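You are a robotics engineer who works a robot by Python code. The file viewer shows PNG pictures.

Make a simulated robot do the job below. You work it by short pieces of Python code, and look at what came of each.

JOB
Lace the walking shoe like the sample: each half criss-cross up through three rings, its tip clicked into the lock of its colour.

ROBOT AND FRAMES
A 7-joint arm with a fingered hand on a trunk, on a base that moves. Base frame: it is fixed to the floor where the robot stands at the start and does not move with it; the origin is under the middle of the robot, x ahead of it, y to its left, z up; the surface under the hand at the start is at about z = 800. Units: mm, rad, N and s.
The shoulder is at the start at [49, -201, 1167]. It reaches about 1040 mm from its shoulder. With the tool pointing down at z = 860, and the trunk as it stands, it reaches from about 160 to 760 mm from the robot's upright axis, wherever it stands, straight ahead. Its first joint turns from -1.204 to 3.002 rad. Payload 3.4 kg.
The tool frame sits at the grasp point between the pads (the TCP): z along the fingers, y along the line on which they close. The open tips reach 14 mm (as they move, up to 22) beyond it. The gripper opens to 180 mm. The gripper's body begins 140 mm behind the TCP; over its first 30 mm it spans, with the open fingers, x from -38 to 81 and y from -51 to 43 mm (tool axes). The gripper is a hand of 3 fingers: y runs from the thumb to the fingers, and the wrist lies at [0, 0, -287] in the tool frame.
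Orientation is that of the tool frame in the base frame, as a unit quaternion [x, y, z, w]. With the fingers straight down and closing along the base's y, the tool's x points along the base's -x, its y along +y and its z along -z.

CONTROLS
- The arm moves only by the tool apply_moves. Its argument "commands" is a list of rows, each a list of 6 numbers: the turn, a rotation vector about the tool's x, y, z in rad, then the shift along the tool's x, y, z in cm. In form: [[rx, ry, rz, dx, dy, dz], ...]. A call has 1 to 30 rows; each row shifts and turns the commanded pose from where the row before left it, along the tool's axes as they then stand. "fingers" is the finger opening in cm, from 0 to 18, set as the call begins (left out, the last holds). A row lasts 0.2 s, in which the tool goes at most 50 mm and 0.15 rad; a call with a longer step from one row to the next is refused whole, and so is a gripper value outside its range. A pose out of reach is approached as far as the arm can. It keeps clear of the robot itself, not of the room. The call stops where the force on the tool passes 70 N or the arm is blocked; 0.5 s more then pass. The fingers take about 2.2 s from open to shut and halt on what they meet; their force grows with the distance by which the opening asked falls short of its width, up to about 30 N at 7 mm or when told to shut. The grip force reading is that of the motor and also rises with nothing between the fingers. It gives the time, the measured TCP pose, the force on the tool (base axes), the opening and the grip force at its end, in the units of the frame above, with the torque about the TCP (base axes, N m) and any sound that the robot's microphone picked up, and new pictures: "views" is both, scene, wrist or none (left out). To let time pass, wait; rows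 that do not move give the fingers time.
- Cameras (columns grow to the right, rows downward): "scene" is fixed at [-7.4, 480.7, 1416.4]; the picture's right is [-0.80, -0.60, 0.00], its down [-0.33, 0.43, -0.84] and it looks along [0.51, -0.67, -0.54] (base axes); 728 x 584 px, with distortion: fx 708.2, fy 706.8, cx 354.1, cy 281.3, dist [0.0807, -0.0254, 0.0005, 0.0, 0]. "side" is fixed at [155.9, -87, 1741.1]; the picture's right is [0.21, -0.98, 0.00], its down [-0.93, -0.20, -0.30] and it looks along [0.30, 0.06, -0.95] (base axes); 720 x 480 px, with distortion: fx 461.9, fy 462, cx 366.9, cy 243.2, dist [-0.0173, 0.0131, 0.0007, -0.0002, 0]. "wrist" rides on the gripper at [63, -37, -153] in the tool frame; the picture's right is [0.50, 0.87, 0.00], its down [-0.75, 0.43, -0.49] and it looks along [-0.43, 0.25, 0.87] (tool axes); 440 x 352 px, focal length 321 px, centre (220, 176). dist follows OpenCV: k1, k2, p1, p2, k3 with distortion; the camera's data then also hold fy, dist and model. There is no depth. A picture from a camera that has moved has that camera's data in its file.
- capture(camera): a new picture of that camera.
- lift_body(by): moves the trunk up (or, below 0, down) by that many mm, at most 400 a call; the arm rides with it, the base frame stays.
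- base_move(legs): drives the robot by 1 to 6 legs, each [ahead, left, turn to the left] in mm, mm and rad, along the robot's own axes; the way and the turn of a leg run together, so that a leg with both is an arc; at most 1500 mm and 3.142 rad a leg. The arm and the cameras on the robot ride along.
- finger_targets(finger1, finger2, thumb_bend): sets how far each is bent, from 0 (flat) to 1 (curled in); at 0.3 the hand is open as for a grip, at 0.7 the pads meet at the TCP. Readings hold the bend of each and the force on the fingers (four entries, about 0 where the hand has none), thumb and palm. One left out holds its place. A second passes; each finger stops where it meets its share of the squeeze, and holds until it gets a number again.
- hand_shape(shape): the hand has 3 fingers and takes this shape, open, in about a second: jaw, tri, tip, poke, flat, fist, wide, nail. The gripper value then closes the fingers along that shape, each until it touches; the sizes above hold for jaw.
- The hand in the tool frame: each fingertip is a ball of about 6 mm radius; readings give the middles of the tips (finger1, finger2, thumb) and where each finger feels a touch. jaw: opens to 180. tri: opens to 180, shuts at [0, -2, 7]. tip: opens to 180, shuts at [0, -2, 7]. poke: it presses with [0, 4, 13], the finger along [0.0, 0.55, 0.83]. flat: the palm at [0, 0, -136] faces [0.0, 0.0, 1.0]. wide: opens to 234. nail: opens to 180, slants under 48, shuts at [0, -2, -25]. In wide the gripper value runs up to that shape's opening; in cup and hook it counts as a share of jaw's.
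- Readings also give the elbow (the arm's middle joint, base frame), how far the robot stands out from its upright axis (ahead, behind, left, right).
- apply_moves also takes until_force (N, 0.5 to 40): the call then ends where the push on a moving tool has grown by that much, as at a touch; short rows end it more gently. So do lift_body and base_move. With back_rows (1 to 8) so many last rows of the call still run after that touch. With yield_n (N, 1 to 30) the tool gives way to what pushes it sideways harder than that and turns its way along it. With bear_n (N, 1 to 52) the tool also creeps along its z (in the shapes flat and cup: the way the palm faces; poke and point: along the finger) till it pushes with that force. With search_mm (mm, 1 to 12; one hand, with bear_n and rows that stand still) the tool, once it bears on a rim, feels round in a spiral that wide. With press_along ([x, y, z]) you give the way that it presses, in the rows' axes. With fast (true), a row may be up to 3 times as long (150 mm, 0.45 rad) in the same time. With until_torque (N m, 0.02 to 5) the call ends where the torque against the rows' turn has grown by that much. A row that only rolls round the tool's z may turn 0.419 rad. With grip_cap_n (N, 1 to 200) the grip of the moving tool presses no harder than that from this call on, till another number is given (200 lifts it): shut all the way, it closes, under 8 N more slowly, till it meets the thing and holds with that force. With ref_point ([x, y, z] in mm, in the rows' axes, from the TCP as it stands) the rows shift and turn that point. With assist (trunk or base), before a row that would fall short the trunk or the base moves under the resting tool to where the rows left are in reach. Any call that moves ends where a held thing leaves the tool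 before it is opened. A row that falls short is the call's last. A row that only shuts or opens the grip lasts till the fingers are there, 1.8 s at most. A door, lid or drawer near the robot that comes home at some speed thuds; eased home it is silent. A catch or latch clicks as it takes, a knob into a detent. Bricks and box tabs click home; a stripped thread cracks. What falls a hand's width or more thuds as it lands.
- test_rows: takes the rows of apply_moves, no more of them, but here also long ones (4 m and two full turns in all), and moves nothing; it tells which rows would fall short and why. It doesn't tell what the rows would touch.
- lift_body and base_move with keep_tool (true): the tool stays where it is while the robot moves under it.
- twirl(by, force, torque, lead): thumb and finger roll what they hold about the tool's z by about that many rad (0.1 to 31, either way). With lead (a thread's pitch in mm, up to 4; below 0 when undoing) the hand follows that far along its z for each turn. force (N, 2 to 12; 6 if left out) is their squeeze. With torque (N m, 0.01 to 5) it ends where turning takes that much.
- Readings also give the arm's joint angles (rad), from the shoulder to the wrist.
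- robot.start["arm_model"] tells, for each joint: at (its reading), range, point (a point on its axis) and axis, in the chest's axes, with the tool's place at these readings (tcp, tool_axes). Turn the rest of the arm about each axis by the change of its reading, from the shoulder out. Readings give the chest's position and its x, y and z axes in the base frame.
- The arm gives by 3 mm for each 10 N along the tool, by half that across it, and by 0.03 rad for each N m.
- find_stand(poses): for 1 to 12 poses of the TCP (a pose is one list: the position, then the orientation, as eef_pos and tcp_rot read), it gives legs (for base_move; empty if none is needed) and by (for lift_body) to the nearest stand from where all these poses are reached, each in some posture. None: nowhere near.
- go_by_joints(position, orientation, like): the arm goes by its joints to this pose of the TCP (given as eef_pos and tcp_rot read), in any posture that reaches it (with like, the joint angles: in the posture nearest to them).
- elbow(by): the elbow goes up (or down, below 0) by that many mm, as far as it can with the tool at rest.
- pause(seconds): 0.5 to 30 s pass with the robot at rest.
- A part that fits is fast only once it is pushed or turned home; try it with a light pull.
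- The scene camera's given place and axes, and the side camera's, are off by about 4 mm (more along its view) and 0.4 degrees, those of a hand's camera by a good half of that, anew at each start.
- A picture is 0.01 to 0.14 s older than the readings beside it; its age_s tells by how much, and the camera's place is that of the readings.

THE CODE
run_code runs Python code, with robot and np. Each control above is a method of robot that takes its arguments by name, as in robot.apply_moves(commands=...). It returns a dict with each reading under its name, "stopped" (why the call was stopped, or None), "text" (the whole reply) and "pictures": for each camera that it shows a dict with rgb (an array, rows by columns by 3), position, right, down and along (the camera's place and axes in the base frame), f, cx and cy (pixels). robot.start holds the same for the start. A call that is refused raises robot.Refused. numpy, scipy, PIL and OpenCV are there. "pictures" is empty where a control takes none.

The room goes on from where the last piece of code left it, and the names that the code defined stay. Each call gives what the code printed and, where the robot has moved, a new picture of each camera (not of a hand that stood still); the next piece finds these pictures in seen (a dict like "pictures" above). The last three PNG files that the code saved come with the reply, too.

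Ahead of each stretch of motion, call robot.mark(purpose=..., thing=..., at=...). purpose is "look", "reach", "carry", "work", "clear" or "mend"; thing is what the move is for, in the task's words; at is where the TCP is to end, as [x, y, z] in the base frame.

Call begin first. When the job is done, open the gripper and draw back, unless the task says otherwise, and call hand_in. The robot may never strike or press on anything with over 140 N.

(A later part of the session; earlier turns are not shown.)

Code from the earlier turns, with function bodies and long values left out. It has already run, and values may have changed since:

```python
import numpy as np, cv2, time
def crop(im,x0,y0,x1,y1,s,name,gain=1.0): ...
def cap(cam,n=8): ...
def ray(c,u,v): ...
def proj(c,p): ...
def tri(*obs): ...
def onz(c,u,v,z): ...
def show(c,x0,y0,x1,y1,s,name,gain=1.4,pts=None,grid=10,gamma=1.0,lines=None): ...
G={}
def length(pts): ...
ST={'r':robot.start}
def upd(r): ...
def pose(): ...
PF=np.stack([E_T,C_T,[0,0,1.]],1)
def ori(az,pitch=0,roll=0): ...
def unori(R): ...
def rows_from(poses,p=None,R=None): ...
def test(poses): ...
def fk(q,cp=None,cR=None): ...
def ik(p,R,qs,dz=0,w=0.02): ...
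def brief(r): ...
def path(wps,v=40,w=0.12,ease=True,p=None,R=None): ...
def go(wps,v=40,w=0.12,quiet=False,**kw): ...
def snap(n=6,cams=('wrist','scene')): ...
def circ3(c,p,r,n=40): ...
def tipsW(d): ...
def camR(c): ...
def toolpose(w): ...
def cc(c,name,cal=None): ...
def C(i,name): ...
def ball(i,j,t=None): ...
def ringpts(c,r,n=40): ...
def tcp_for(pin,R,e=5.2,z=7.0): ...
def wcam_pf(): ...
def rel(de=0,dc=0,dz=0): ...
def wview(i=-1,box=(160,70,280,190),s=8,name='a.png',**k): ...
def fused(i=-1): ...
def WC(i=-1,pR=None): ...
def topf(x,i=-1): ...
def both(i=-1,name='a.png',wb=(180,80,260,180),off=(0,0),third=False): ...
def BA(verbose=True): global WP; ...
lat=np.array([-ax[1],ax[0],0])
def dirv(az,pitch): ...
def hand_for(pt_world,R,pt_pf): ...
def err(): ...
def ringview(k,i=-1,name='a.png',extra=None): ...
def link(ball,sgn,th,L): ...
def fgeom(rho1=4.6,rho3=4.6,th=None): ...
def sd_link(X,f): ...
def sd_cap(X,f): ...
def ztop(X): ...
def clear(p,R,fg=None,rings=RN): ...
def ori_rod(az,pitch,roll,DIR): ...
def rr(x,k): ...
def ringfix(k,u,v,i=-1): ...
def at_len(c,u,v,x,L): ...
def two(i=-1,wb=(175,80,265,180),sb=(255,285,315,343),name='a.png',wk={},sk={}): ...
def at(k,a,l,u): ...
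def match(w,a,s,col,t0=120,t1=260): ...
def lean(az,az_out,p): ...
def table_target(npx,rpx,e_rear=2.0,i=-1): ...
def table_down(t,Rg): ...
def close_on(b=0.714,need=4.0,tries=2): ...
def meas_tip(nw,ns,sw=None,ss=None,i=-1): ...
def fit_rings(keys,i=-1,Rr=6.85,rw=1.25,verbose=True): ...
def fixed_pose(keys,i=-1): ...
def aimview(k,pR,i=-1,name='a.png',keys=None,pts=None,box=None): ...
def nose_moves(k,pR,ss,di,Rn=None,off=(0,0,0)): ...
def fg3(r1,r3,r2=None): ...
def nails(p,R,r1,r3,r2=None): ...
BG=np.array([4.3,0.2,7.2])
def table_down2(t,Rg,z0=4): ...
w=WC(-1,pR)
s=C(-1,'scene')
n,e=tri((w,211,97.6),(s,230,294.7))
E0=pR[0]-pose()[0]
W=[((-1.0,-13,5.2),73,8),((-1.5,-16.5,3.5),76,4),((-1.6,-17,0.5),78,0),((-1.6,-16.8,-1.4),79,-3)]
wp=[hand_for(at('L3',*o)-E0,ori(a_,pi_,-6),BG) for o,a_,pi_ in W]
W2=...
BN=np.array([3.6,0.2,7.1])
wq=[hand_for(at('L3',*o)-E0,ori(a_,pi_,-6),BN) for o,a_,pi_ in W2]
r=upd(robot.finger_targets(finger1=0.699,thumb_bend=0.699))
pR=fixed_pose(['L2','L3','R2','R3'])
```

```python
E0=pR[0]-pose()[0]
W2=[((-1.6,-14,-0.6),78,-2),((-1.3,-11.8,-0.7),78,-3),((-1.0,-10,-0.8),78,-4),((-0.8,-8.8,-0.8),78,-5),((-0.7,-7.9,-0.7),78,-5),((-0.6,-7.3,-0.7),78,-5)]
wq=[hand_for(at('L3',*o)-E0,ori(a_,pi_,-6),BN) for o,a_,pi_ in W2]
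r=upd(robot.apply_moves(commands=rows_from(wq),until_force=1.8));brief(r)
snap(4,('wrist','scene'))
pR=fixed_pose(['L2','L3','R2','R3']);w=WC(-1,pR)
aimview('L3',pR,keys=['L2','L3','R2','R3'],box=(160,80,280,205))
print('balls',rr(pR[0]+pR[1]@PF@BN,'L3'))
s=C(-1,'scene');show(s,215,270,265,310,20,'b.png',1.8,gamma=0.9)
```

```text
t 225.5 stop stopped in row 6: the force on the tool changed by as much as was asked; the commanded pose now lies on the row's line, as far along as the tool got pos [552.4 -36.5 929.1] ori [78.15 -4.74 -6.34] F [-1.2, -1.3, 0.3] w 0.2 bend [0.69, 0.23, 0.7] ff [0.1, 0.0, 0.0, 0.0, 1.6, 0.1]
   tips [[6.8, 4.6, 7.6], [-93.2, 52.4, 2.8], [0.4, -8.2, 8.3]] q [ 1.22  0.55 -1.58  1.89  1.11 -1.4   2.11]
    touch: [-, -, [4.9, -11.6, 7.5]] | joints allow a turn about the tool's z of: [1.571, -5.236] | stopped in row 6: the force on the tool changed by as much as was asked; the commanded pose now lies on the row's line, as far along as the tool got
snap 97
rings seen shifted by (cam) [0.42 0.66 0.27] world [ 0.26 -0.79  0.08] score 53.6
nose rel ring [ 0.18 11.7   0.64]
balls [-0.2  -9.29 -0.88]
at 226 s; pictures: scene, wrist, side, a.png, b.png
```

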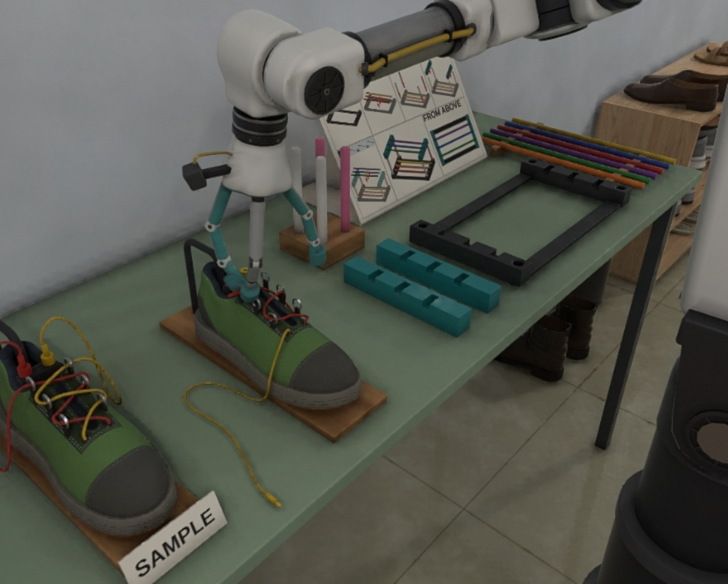

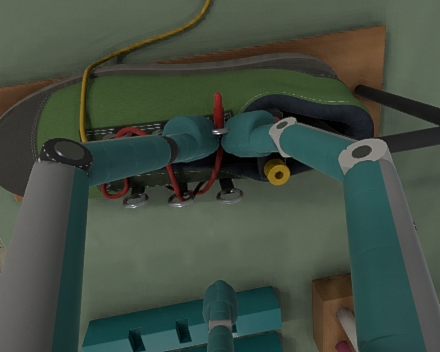

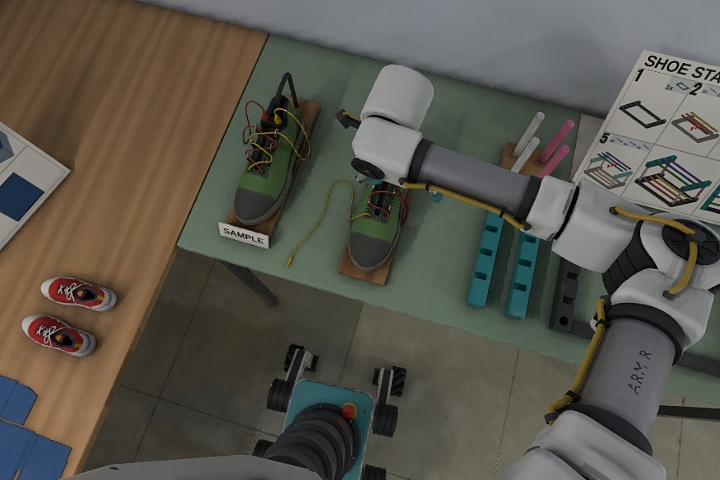

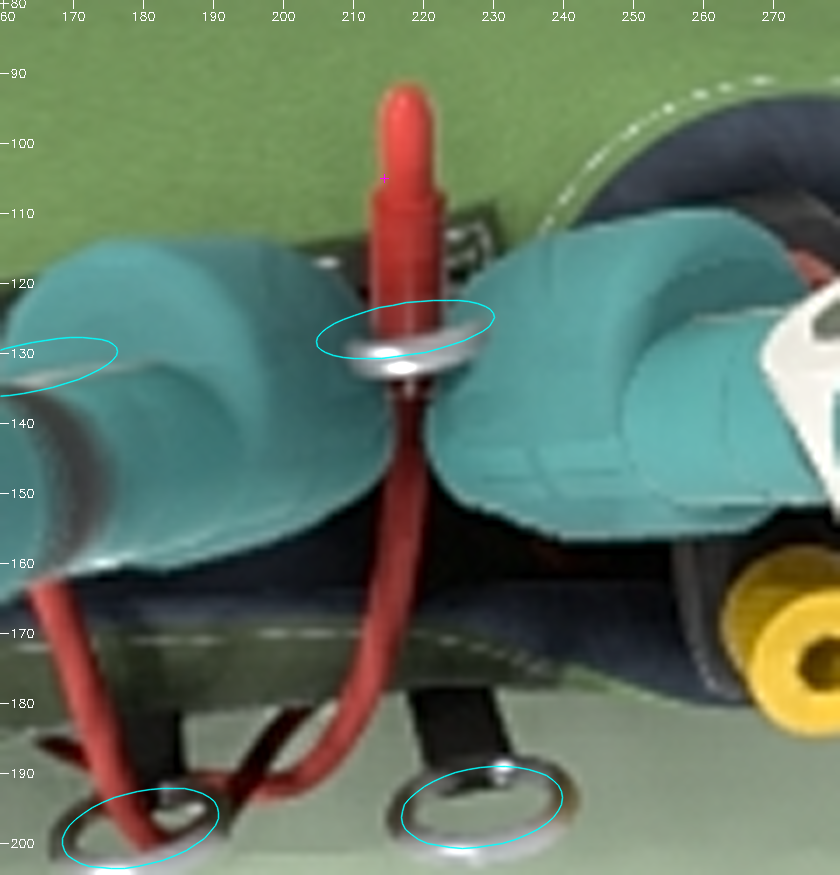

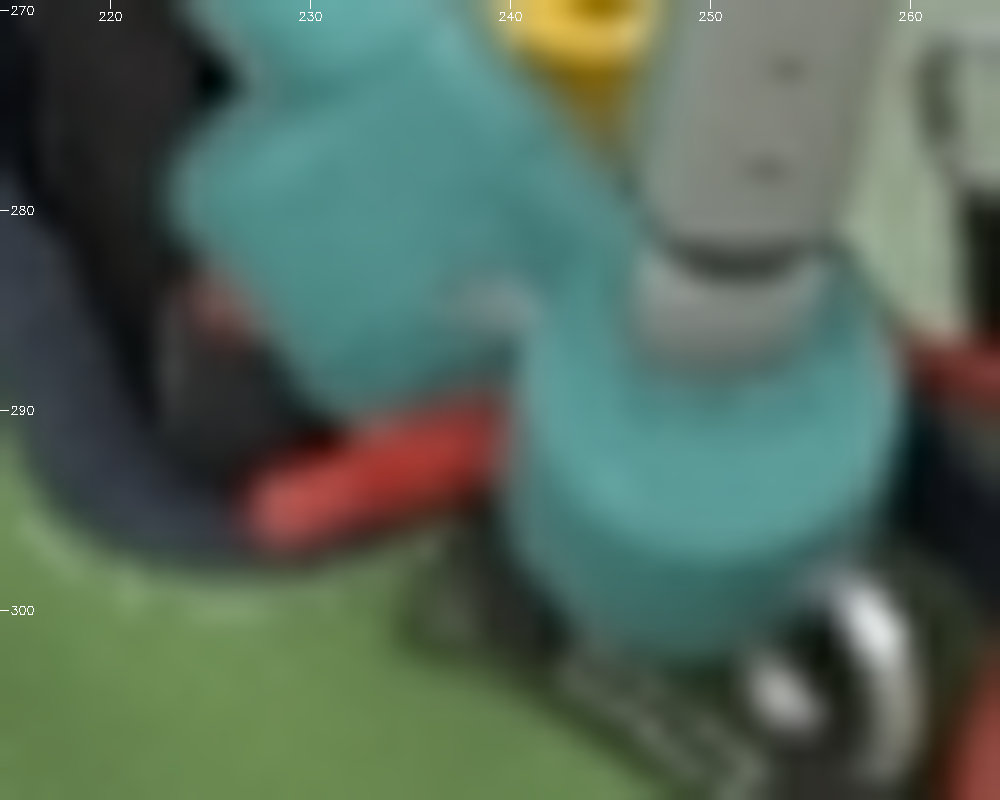

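```python
n,e=tri((w,217.3,91.6),(s,226.7,295.6));print(rr(n,'L3'),e)
st,e=tri((w,217.6,107),(s,232.3,293.2));print(rr(st,'L3'),e)
for x in at_len(w,218,136.3,n,24.7): print('rear',rr(x,'L3'),(x-pR[0])@pR[1]@PF)
for t_ in np.array(ST['r']['fingertips'])[[0,2]]: print(rr(pR[0]+pR[1]@t_,'L3'))
```

```text
[ 3.17 18.27 -1.76] [0.7, 0.7]
[ 2.05 10.33 -1.62] [0.5, 0.5]
rear [-0.36 -6.18 -2.12] [ 6.55 -0.54  8.51]
rear [-1.19 -1.26 12.73] [12.52 -0.43 -5.96]
[  6.93 -10.29  -0.59]
[-6.92 -7.36 -2.78]
at 226 s; pictures: none, as the robot has not moved
```

```python
E0=pR[0]-pose()[0]
r=upd(robot.finger_targets(finger1=0.708,thumb_bend=0.708));brief(r)
BM=np.array([2.8,0.1,7.0])
W2=[((-0.4,-9.6,-1.4),81,-5),((-0.4,-8.8,-1.6),85,-5),((-0.4,-8.0,-1.7),87,-5),((-0.4,-7.3,-1.7),87,-5),((-0.4,-6.8,-1.7),87,-5)]
wq=[hand_for(at('L3',*o)-E0,ori(a_,pi_,-6),BM) for o,a_,pi_ in W2]
r=upd(robot.apply_moves(commands=rows_from(wq),until_force=1.6));brief(r)
snap(4,('wrist','scene'))
pR=fixed_pose(['L2','L3','R2','R3']);w=WC(-1,pR)
aimview('L3',pR,keys=['L2','L3','R2','R3'],box=(160,80,280,205))
print('balls',rr(pR[0]+pR[1]@PF@BM,'L3'))
s=C(-1,'scene');show(s,215,270,265,310,20,'b.png',1.8,gamma=0.9)
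```

```text
t 227.8 stop None pos [552.4 -36.3 929.1] ori [78.15 -4.74 -6.34] F [0.4, -1.6, 0.2] w 0.2 bend [0.7, 0.23, 0.69] ff [0.5, 0.1, 0.0, 0.0, 0.4, 0.0]
   tips [[4.9, 3.4, 5.7], [-93.2, 52.4, 2.8], [0.6, -7.8, 5.6]] q [ 1.22  0.55 -1.58  1.89  1.1  -1.4   2.11]
    mean force: [-0.32, -0.84, 0.38] | touch: [[7.1, -1.2, 8.5], -, [6.3, -11.2, 3.9]]
t 229.2 stop stopped in row 4: the force on the tool changed by as much as was asked; the commanded pose now lies on the row's line, as far along as the tool got pos [553.2 -34.5 928.2] ori [84.79 -5.27 -5.89] F [0.4, -1.0, 1.5] w 0.2 bend [0.7, 0.23, 0.69] ff [1.2, 0.0, 0.1, 0.0, 0.8, 0.1]
   tips [[4.1, 2.0, 7.8], [-93.2, 52.4, 2.8], [0.7, -7.3, 7.6]] q [ 1.22  0.55 -1.58  1.88  1.13 -1.38  1.98]
    touch: [[9.7, 0.1, 6.3], -, [5.7, -9.0, 4.9]] | joints allow a turn about the tool's z of: [1.745, -5.061] | stopped in row 4: the force on the tool changed by as much as was asked; the commanded pose now lies on the row's line, as far along as the tool got
snap 98
rings seen shifted by (cam) [ 0.82 -0.22 -0.09] world [0.83 0.16 0.07] score 57.1
nose rel ring [-2.22 13.12  0.36]
balls [-0.31 -8.56 -1.35]
at 230 s; pictures: scene, wrist, side, a.png, b.png
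```

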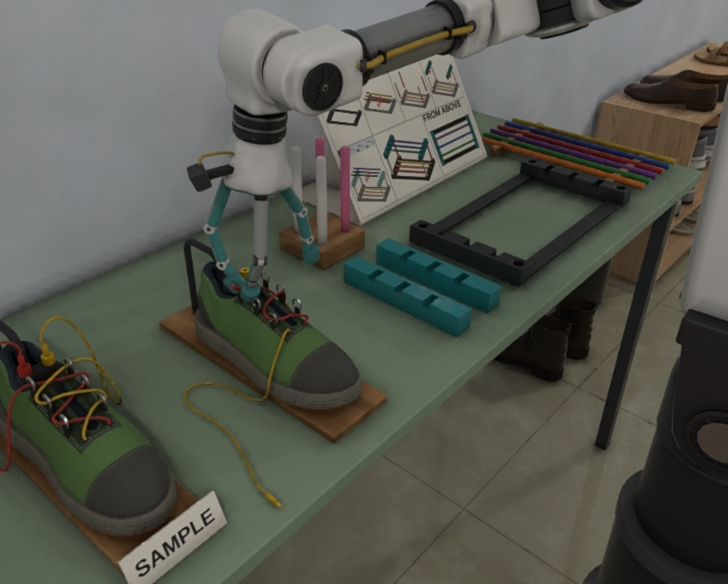

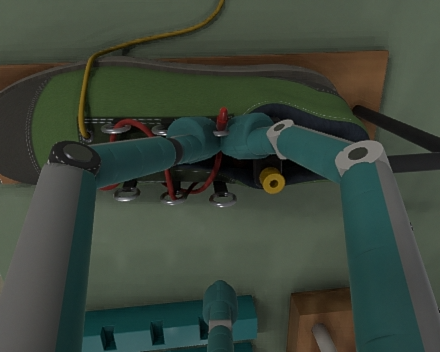

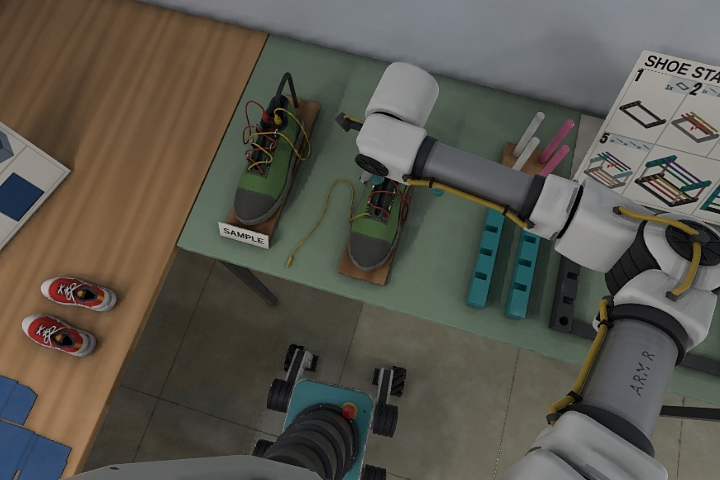

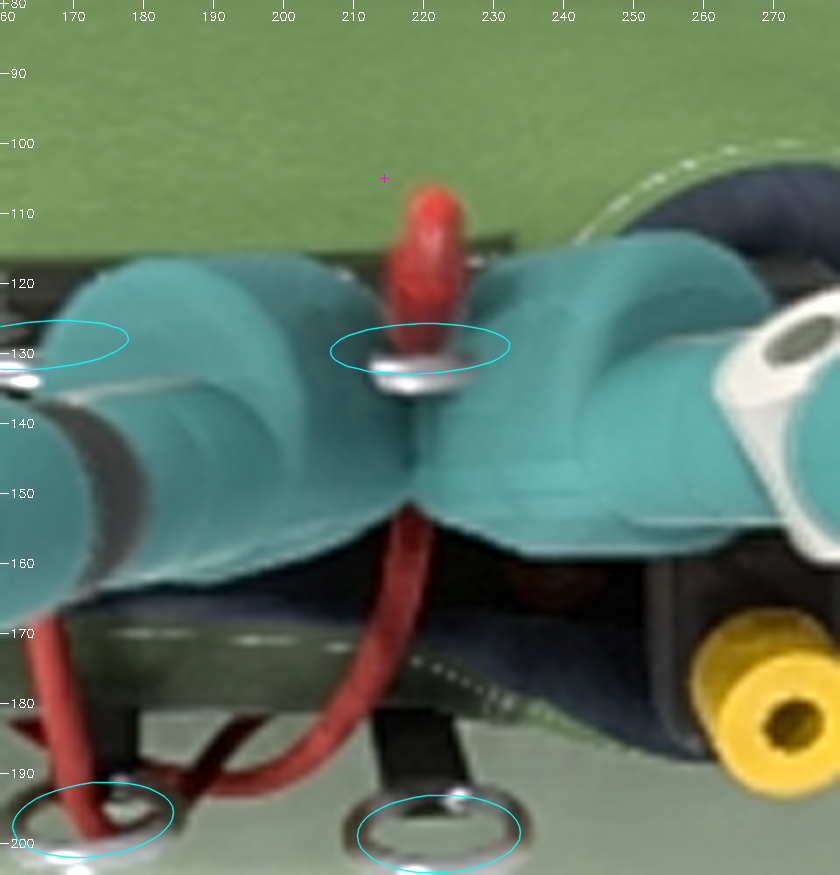

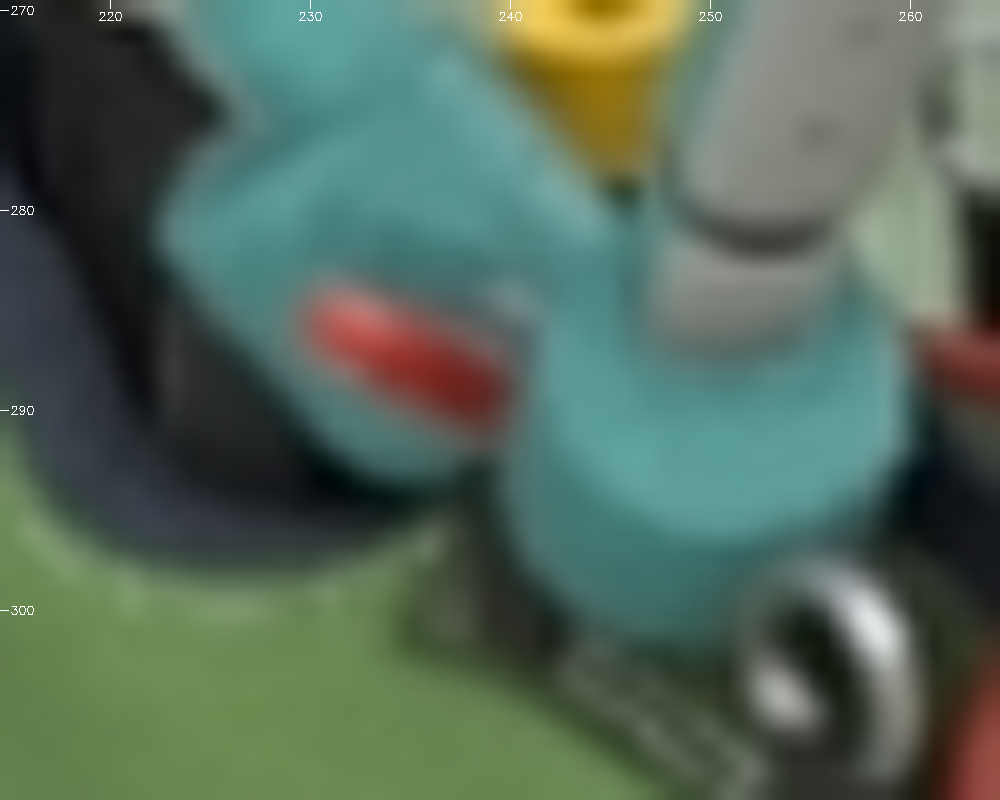

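```python
p,R=pose()
r=upd(robot.apply_moves(commands=rows_from([(p-1.5*lat+[0,0,0.3],R),(p-3*lat+[0,0,0.5],R)])))
r=upd(robot.finger_targets(finger1=0.692,thumb_bend=0.692));brief(r)
r=upd(robot.pause(seconds=0.5))
snap(4,('wrist','scene'))
pR=fixed_pose(['L2','L3','R2','R3']);w=WC(-1,pR)
aimview('L3',pR,keys=['L2','L3','R2','R3'],box=(160,75,280,205))
print('balls',rr(pR[0]+pR[1]@PF@BG,'L3'))
s=C(-1,'scene');show(s,215,270,265,310,20,'b.png',1.8,gamma=0.9)
```

```text
t 231.5 stop None pos [554.1 -38.1 930.1] ori [84.79 -5.27 -5.89] F [0.0, -0.8, 0.7] w 0.2 bend [0.69, 0.23, 0.69] ff [0.0, 0.0, 0.1, 0.0, 0.0, 0.1]
   tips [[7.9, 4.1, 7.1], [-93.2, 52.4, 2.8], [-0.1, -7.4, 6.8]] q [ 1.22  0.56 -1.58  1.88  1.13 -1.38  1.97]
    mean force: [0.19, 0.03, -0.13]
snap 99
rings seen shifted by (cam) [ 0.92  0.6  -0.82] world [ 0.79 -0.3   1.09] score 67.4
nose rel ring [-2.03  9.51  1.18]
balls [  0.03 -10.67  -0.55]
at 232 s; pictures: scene, wrist, side, a.png, b.png
```

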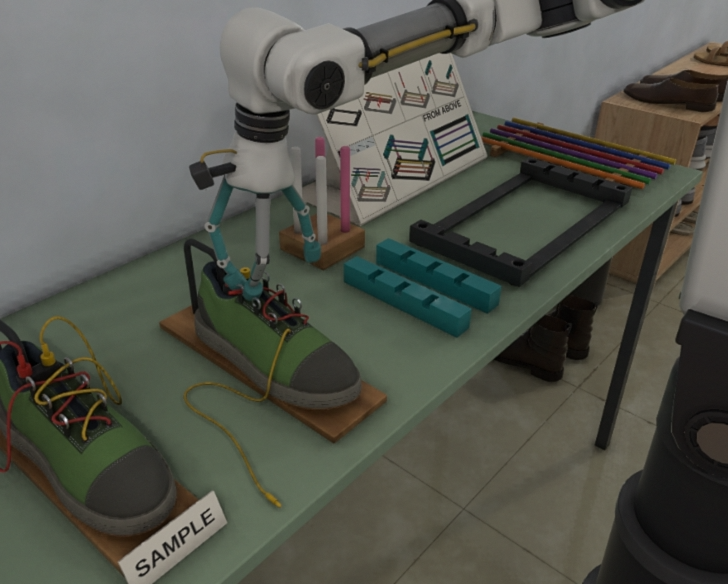

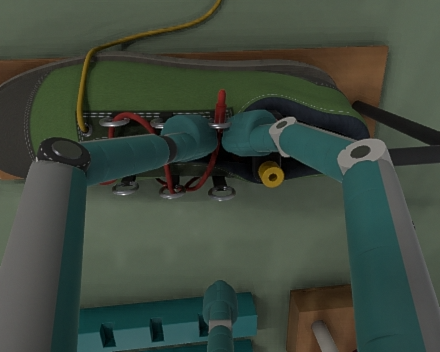

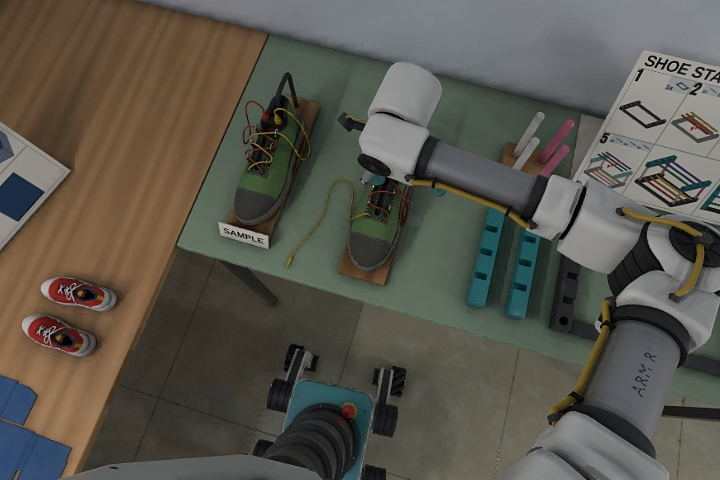

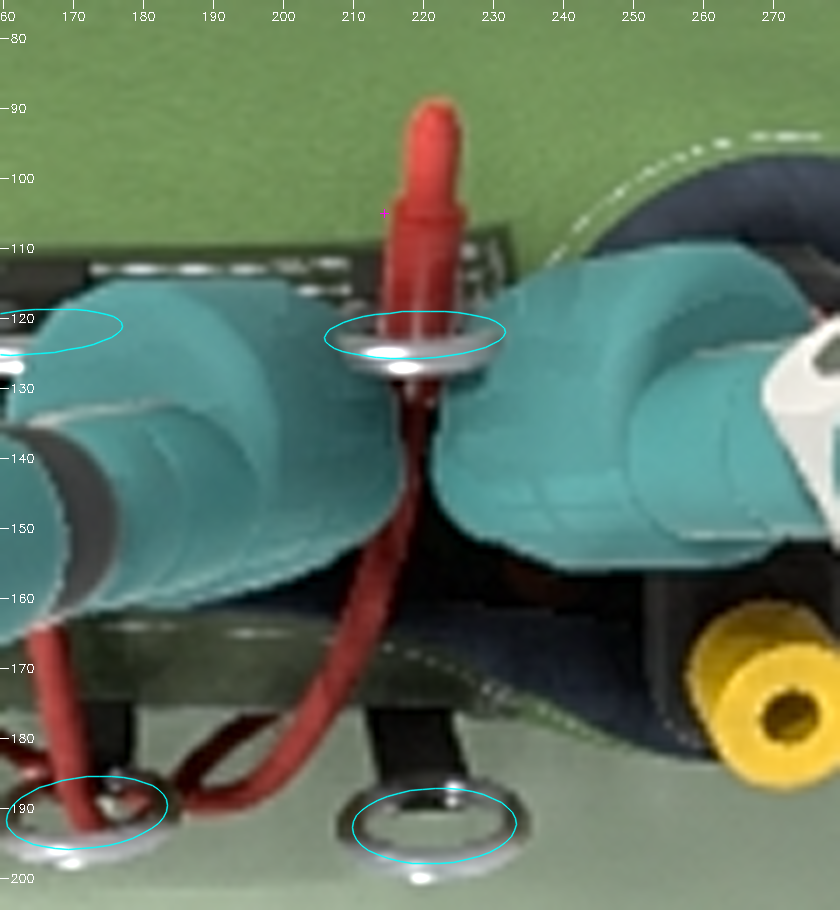

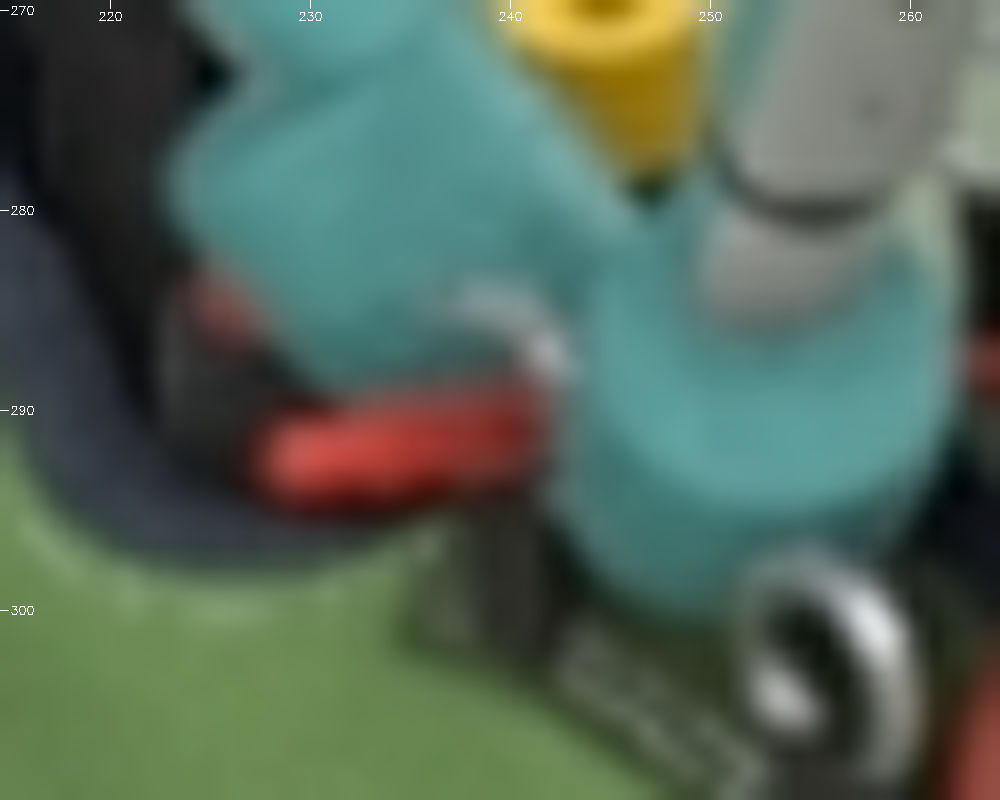

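```python
n,e=tri((w,222,88.8),(s,227,292.7));print(rr(n,'L3'),e)
PS=np.array([5.0,0.1,7.4])
for pit in (-30,-40,-48):
  for ro in (0,-8):
    for L_ in (8.0,9.0):
        gp=at('L3',1.5,L_,-2.8);p_,R_=hand_for(gp,ori(81,pit,ro),PS)
        print(pit,ro,L_,[[v[0] for v in clear(p_,R_,fg=fg3(x,x),rings=['L2','L3','lockR']).values()] for x in (13,9.3)],np.round(p_+R_@PF@np.array([-135,0,-12.])))
Rs=ori(81,-42,-4);ps=hand_for(at('L3',1.5,8.5,-2.8),Rs,PS)
test([(ps[0]+[0,0,20],Rs),ps,(np.array([540,40,960.]),ori(95,-15)),(np.array([480,160,1060.]),ori(110,-20)),(np.array([560,30,1000.]),ori(100,25)),hand_for(G['lockR']+[0,0,12],ori(100,48),PS),hand_for(G['lockR']+[0,0,12],ori(90,52),PS)])
```

```text
[ 2.22 18.19  2.92] [0.5, 0.5]
-30 0 8.0 [[8.2, 2.5, 7.5, 12.0], [8.7, -0.3, 8.0, 10.4]] [ 536. -143.  867.]
-30 0 9.0 [[8.8, 3.3, 8.1, 12.6], [9.2, 0.7, 8.6, 10.9]] [ 537. -142.  867.]
-30 -8 8.0 [[7.7, 1.7, 8.5, 12.7], [7.7, -0.9, 9.4, 10.9]] [ 534. -143.  867.]
-30 -8 9.0 [[8.4, 2.5, 9.2, 13.3], [8.3, 0.0, 9.9, 11.4]] [ 534. -142.  867.]
-40 0 8.0 [[7.3, 2.3, 6.4, 12.0], [7.7, -0.4, 6.8, 10.2]] [ 538. -132.  845.]
-40 0 9.0 [[7.8, 3.1, 7.0, 12.5], [8.1, 0.5, 7.3, 10.8]] [ 538. -131.  845.]
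-40 -8 8.0 [[6.7, 1.3, 7.4, 12.5], [6.6, -1.3, 8.3, 10.6]] [ 536. -132.  845.]
-40 -8 9.0 [[7.4, 2.1, 8.0, 13.0], [7.2, -0.4, 8.8, 11.1]] [ 536. -131.  845.]
-48 0 8.0 [[6.4, 2.1, 5.3, 12.0], [6.8, -0.6, 5.8, 10.1]] [ 540. -121.  829.]
-48 0 9.0 [[6.9, 2.9, 5.9, 12.5], [7.1, 0.2, 6.2, 10.7]] [ 540. -120.  829.]
-48 -8 8.0 [[5.8, 0.9, 6.5, 12.2], [5.6, -1.7, 7.3, 10.3]] [ 537. -120.  829.]
-48 -8 9.0 [[6.4, 1.7, 6.9, 12.7], [6.1, -0.9, 7.7, 10.9]] [ 537. -119.  829.]
every row is in reach
fingertips at the last pose, as now bent (base frame): [[591.0, -31.0, 935.0], [583.0, -96.0, 1025.0], [577.0, -31.0, 935.0]]
at 232 s; pictures: scene, wrist, side
```

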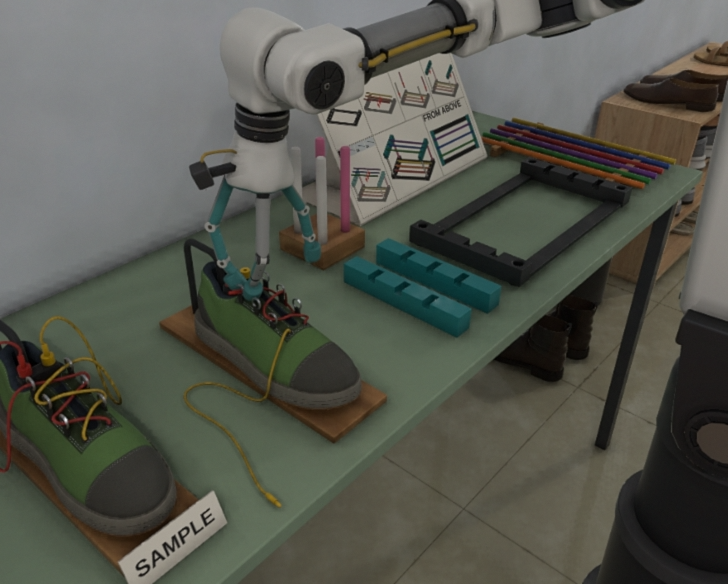

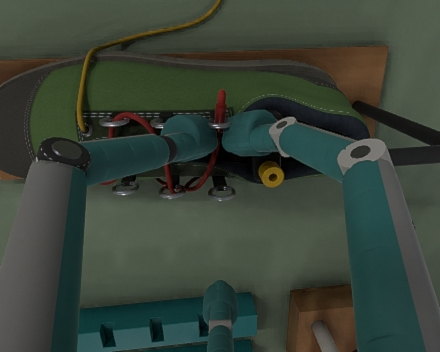

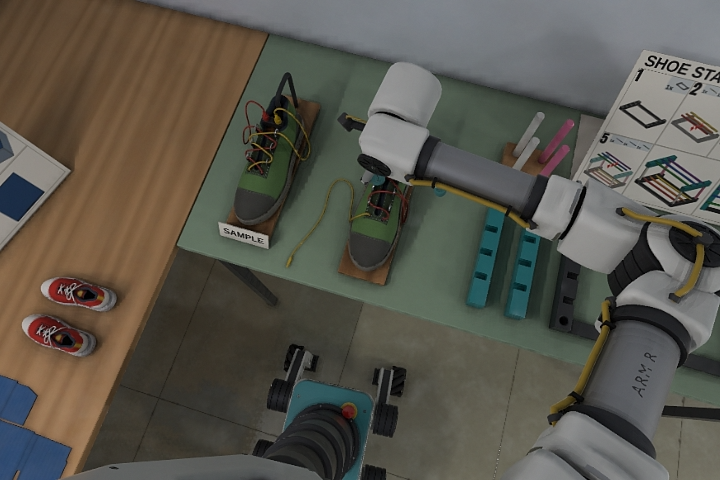

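```python
E0=pR[0]-pose()[0];Rq=pose()[1];Rs=ori(81,-42,-2)
r=upd(robot.finger_targets(finger1=0.676,thumb_bend=0.676,finger2=0.08))
wp=[hand_for(at('L3',0,-11.5,5)-E0,Rq,BG),hand_for(at('L3',0,-11,18)-E0,ori(84,-12,-5),BG),hand_for(at('L3',1,0,22)-E0,ori(82,-28,-3),BG),hand_for(at('L3',2,12,15)-E0,Rs,BG)]
poses=path(wp,9,0.11)
for p_,R_ in poses: print([v[0] for v in clear(p_+E0,R_,fg=fg3(13,13),rings=['L2','L3','lockR','lockY']).values()],np.round(p_+R_@PF@np.array([-128,0,-8.])))
robot.mark(purpose='reach',thing='red tip outside third left ring',at=[float(x) for x in wp[-1][0]])
r=upd(robot.apply_moves(commands=rows_from(poses),grip_cap_n=3));brief(r)
snap(6,('wrist','scene'))
pR=fixed_pose(['L2','L3','R2','R3']);w=WC(-1,pR);u,v=proj(w,G['L3'])
show(w,u-65,v-55,u+75,v+75,8,'a.png',2.0,gamma=0.85,lines=[proj(w,ringpts(G[k],6.85)) for k in ('L2','L3','R2','R3')])
s=C(-1,'scene');show(s,215,275,255,305,26,'b.png',1.8,gamma=0.85,lines=[proj(s,ringpts(G['L3'],6.85))])
```

```text
[7.8, 2.7, 7.3, 18.4, 11.2] [ 542. -166.  931.]
[14.2, 5.9, 12.9, 21.8, 20.3] [ 541. -166.  930.]
[18.2, 8.9, 17.4, 26.2, 26.5] [ 540. -163.  924.]
[19.2, 9.1, 18.7, 29.5, 28.9] [ 539. -156.  911.]
[21.0, 10.6, 20.4, 33.0, 31.4] [ 539. -147.  900.]
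[20.5, 10.1, 19.8, 35.3, 31.1] [ 540. -137.  884.]
[20.4, 10.6, 19.5, 37.6, 30.3] [ 541. -124.  869.]
[20.8, 11.5, 19.7, 38.7, 30.1] [ 541. -118.  862.]
t 235.1 stop None pos [556.2 -18.3 940.6] ori [ 81.09 -41.75  -2.14] F [0.9, -0.1, 0.0] w 8.0 bend [0.67, 0.08, 0.67] ff [0.0, 0.0, 0.1, 0.1, 0.1, 0.0]
   tips [[10.7, 5.5, 7.5], [-110.9, 63.9, -7.4], [0.4, -13.4, 7.1]] q [ 0.99  0.82 -1.36  1.91  1.4  -0.8   1.63]
    joints allow a turn about the tool's z of: [1.396, -4.538]
snap 100
rings seen shifted by (cam) [ 0.58 -0.37 -0.01] world [0.63 0.25 0.11] score 136.5
at 235 s; pictures: scene, wrist, side, a.png, b.png
```

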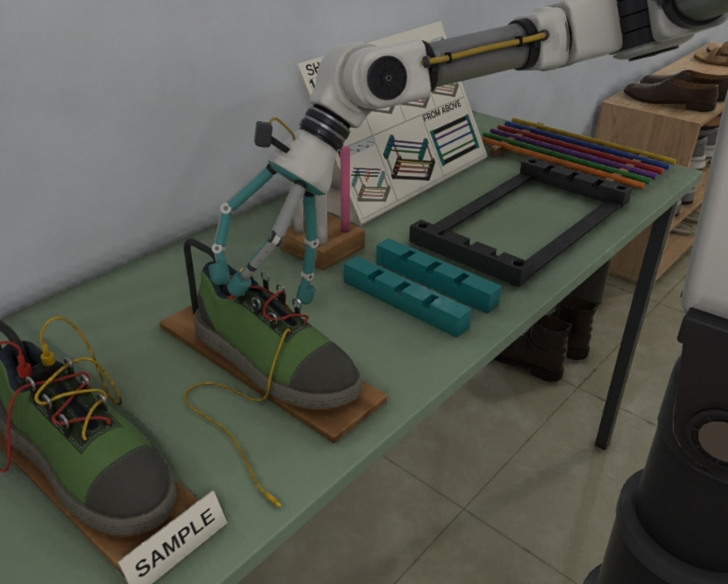

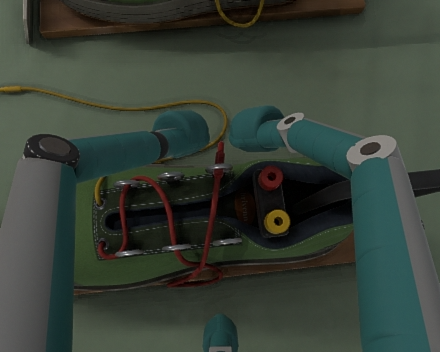

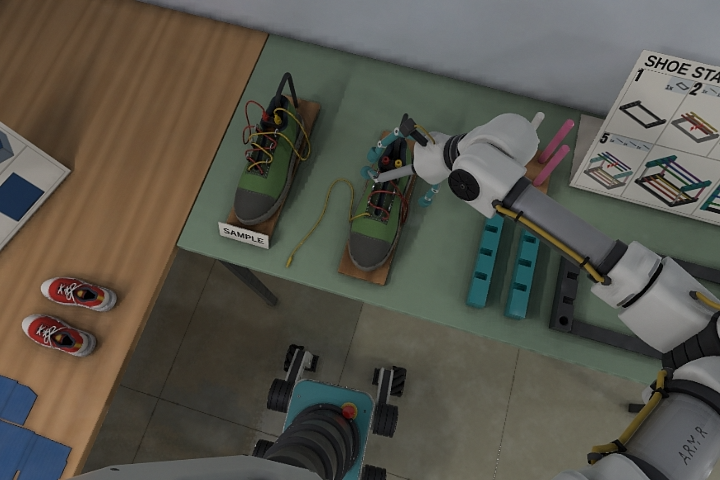

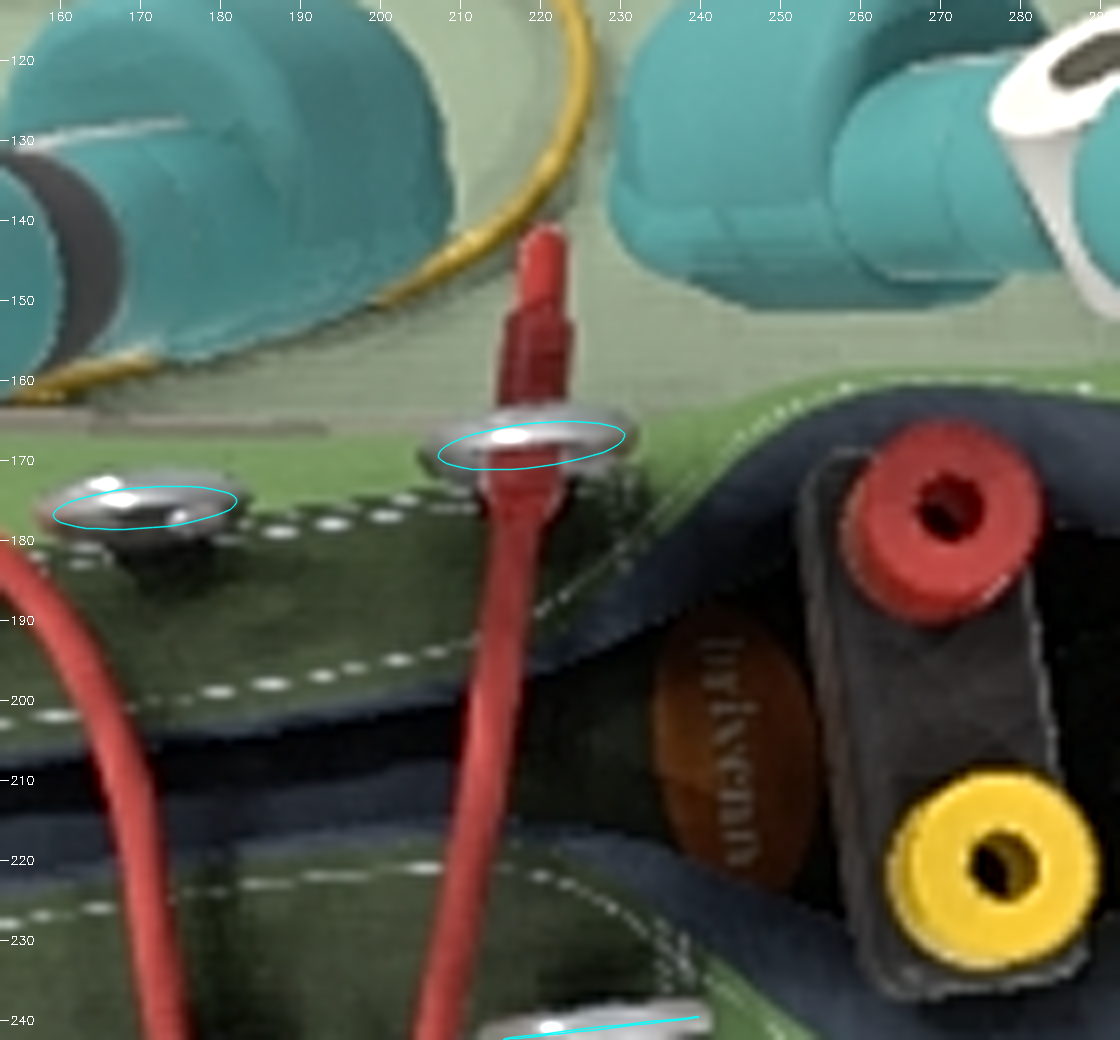

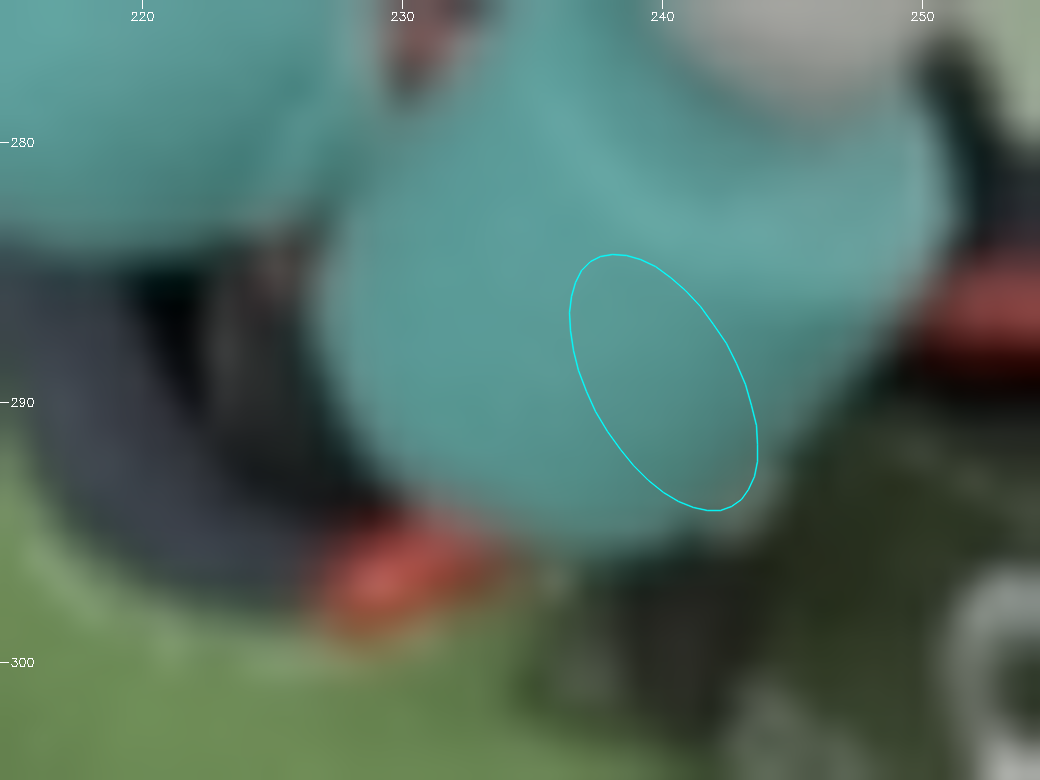

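```python
n,e=tri((w,220.3,140.6),(s,227,298.7));print('nose',rr(n,'L3'),e)
for x in at_len(w,217.4,178,n,24.7): print('rear',rr(x,'L3'))
print(rr(onz(w,217.4,178,G['L3'][2]-1),'L3'))
for k,uv in (('lockR',(271.3,176.2)),('lockY',(278,220.7))): print(k,onz(w,*uv,G[k][2])-G[k])
show(w,150,230,250,300,10,'a.png',2.2,gamma=0.85)
```

```text
nose [ 3.18 19.   -6.32] [0.1, 0.1]
rear [ -0.72  -1.62 -19.35]
rear [-1.41 -5.04 -2.99]
[-1.49 -5.46 -1.  ]
lockR [-0.77 -0.02  0.  ]
lockY [-0.3   0.03  0.  ]
at 235 s; pictures: a.png
```

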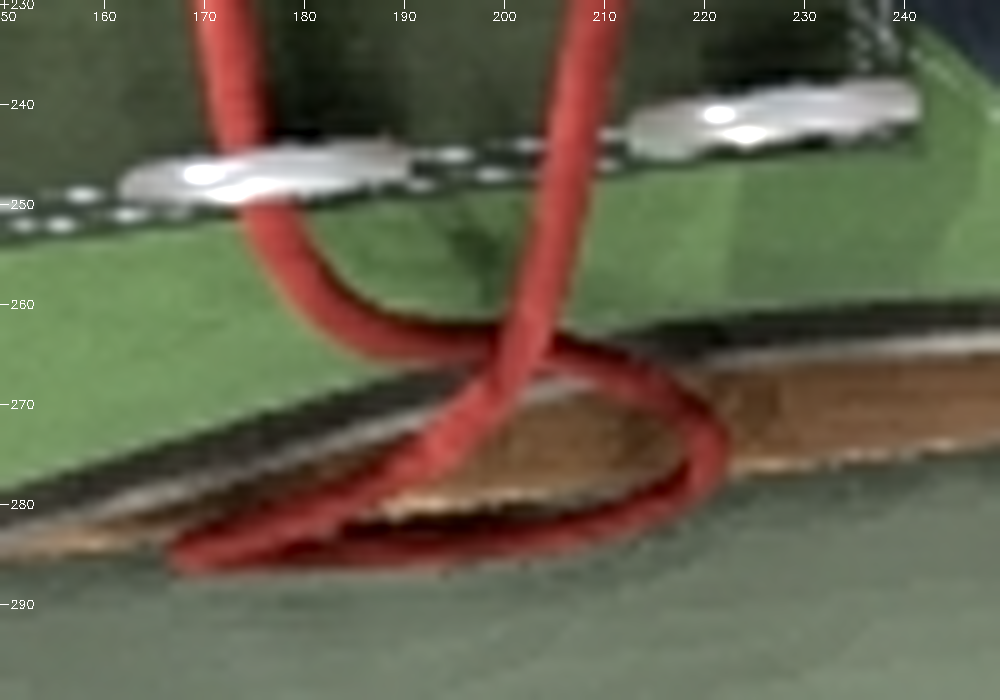

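```python
b=at('L3',-1.45,-5.3,-1.7);dr=(n-b)/np.linalg.norm(n-b);azr=np.degrees(np.arctan2(dr[1],dr[0]))%360;print(azr,np.degrees(np.arcsin(dr[2])))
gp=n-6.0*dr;print(rr(gp,'L3'))
PG=np.array([4.4,0.1,7.45]);Rs=ori(77,-40,-2);E0=pR[0]-pose()[0]
tg=hand_for(gp-E0,Rs,PG)
print([v[0] for v in clear(tg[0]+E0,Rs,fg=fg3(13,13),rings=['L2','L3','lockR']).values()])
r=go([(tg[0]+[0,0,9],Rs),tg],v=6,until_force=2.5)
snap(8,('wrist','scene'))
pR=fixed_pose(['L2','L3','R2','R3']);w=WC(-1,pR);u,v=proj(w,G['L3'])
show(w,u-45,v-50,u+45,v+30,12,'a.png',2.0,gamma=0.85,lines=[proj(w,ringpts(G[k],6.85)) for k in ('L2','L3')],pts=proj(w,np.array([n,gp,pR[0]+pR[1]@PF@PG])))
s=C(-1,'scene');show(s,210,275,255,315,22,'b.png',1.8,gamma=0.85,pts=proj(s,np.array([n]+[pR[0]+pR[1]@np.array(t) for t in ST['r']['fingertips']])[[0,1,3]]))
print('grip pt in pinch frame',(gp-pR[0])@pR[1]@PF,'nose',(n-pR[0])@pR[1]@PF)
```

```text
75.2071348925183 -10.588039721129181
[ 2.07 13.2  -5.22]
[11.2, 6.4, 8.1, 13.3]
t 236.5 stop None pos [557.6 -15.4 921.4] ori [ 76.8  -40.06  -1.81] F [0.3, -1.2, 0.0] w 8.0 bend [0.67, 0.08, 0.67] ff [0.0, 0.0, 0.0, 0.1, 0.0, 0.0]
   tips [[10.7, 5.5, 7.5], [-110.9, 63.9, -7.4], [0.4, -13.4, 7.1]] q [ 0.95  0.81 -1.38  1.91  1.25 -0.78  1.78]
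    joints allow a turn about the tool's z of: [1.222, -6.283]
snap 101
rings seen shifted by (cam) [-0.73 -0.54  0.06] world [-0.57  0.71  0.03] score 127.6
grip pt in pinch frame [ 2.66 -2.    6.83] nose [ 6.46 -1.98 11.48]
at 236 s; pictures: scene, wrist, side, a.png, b.png
```

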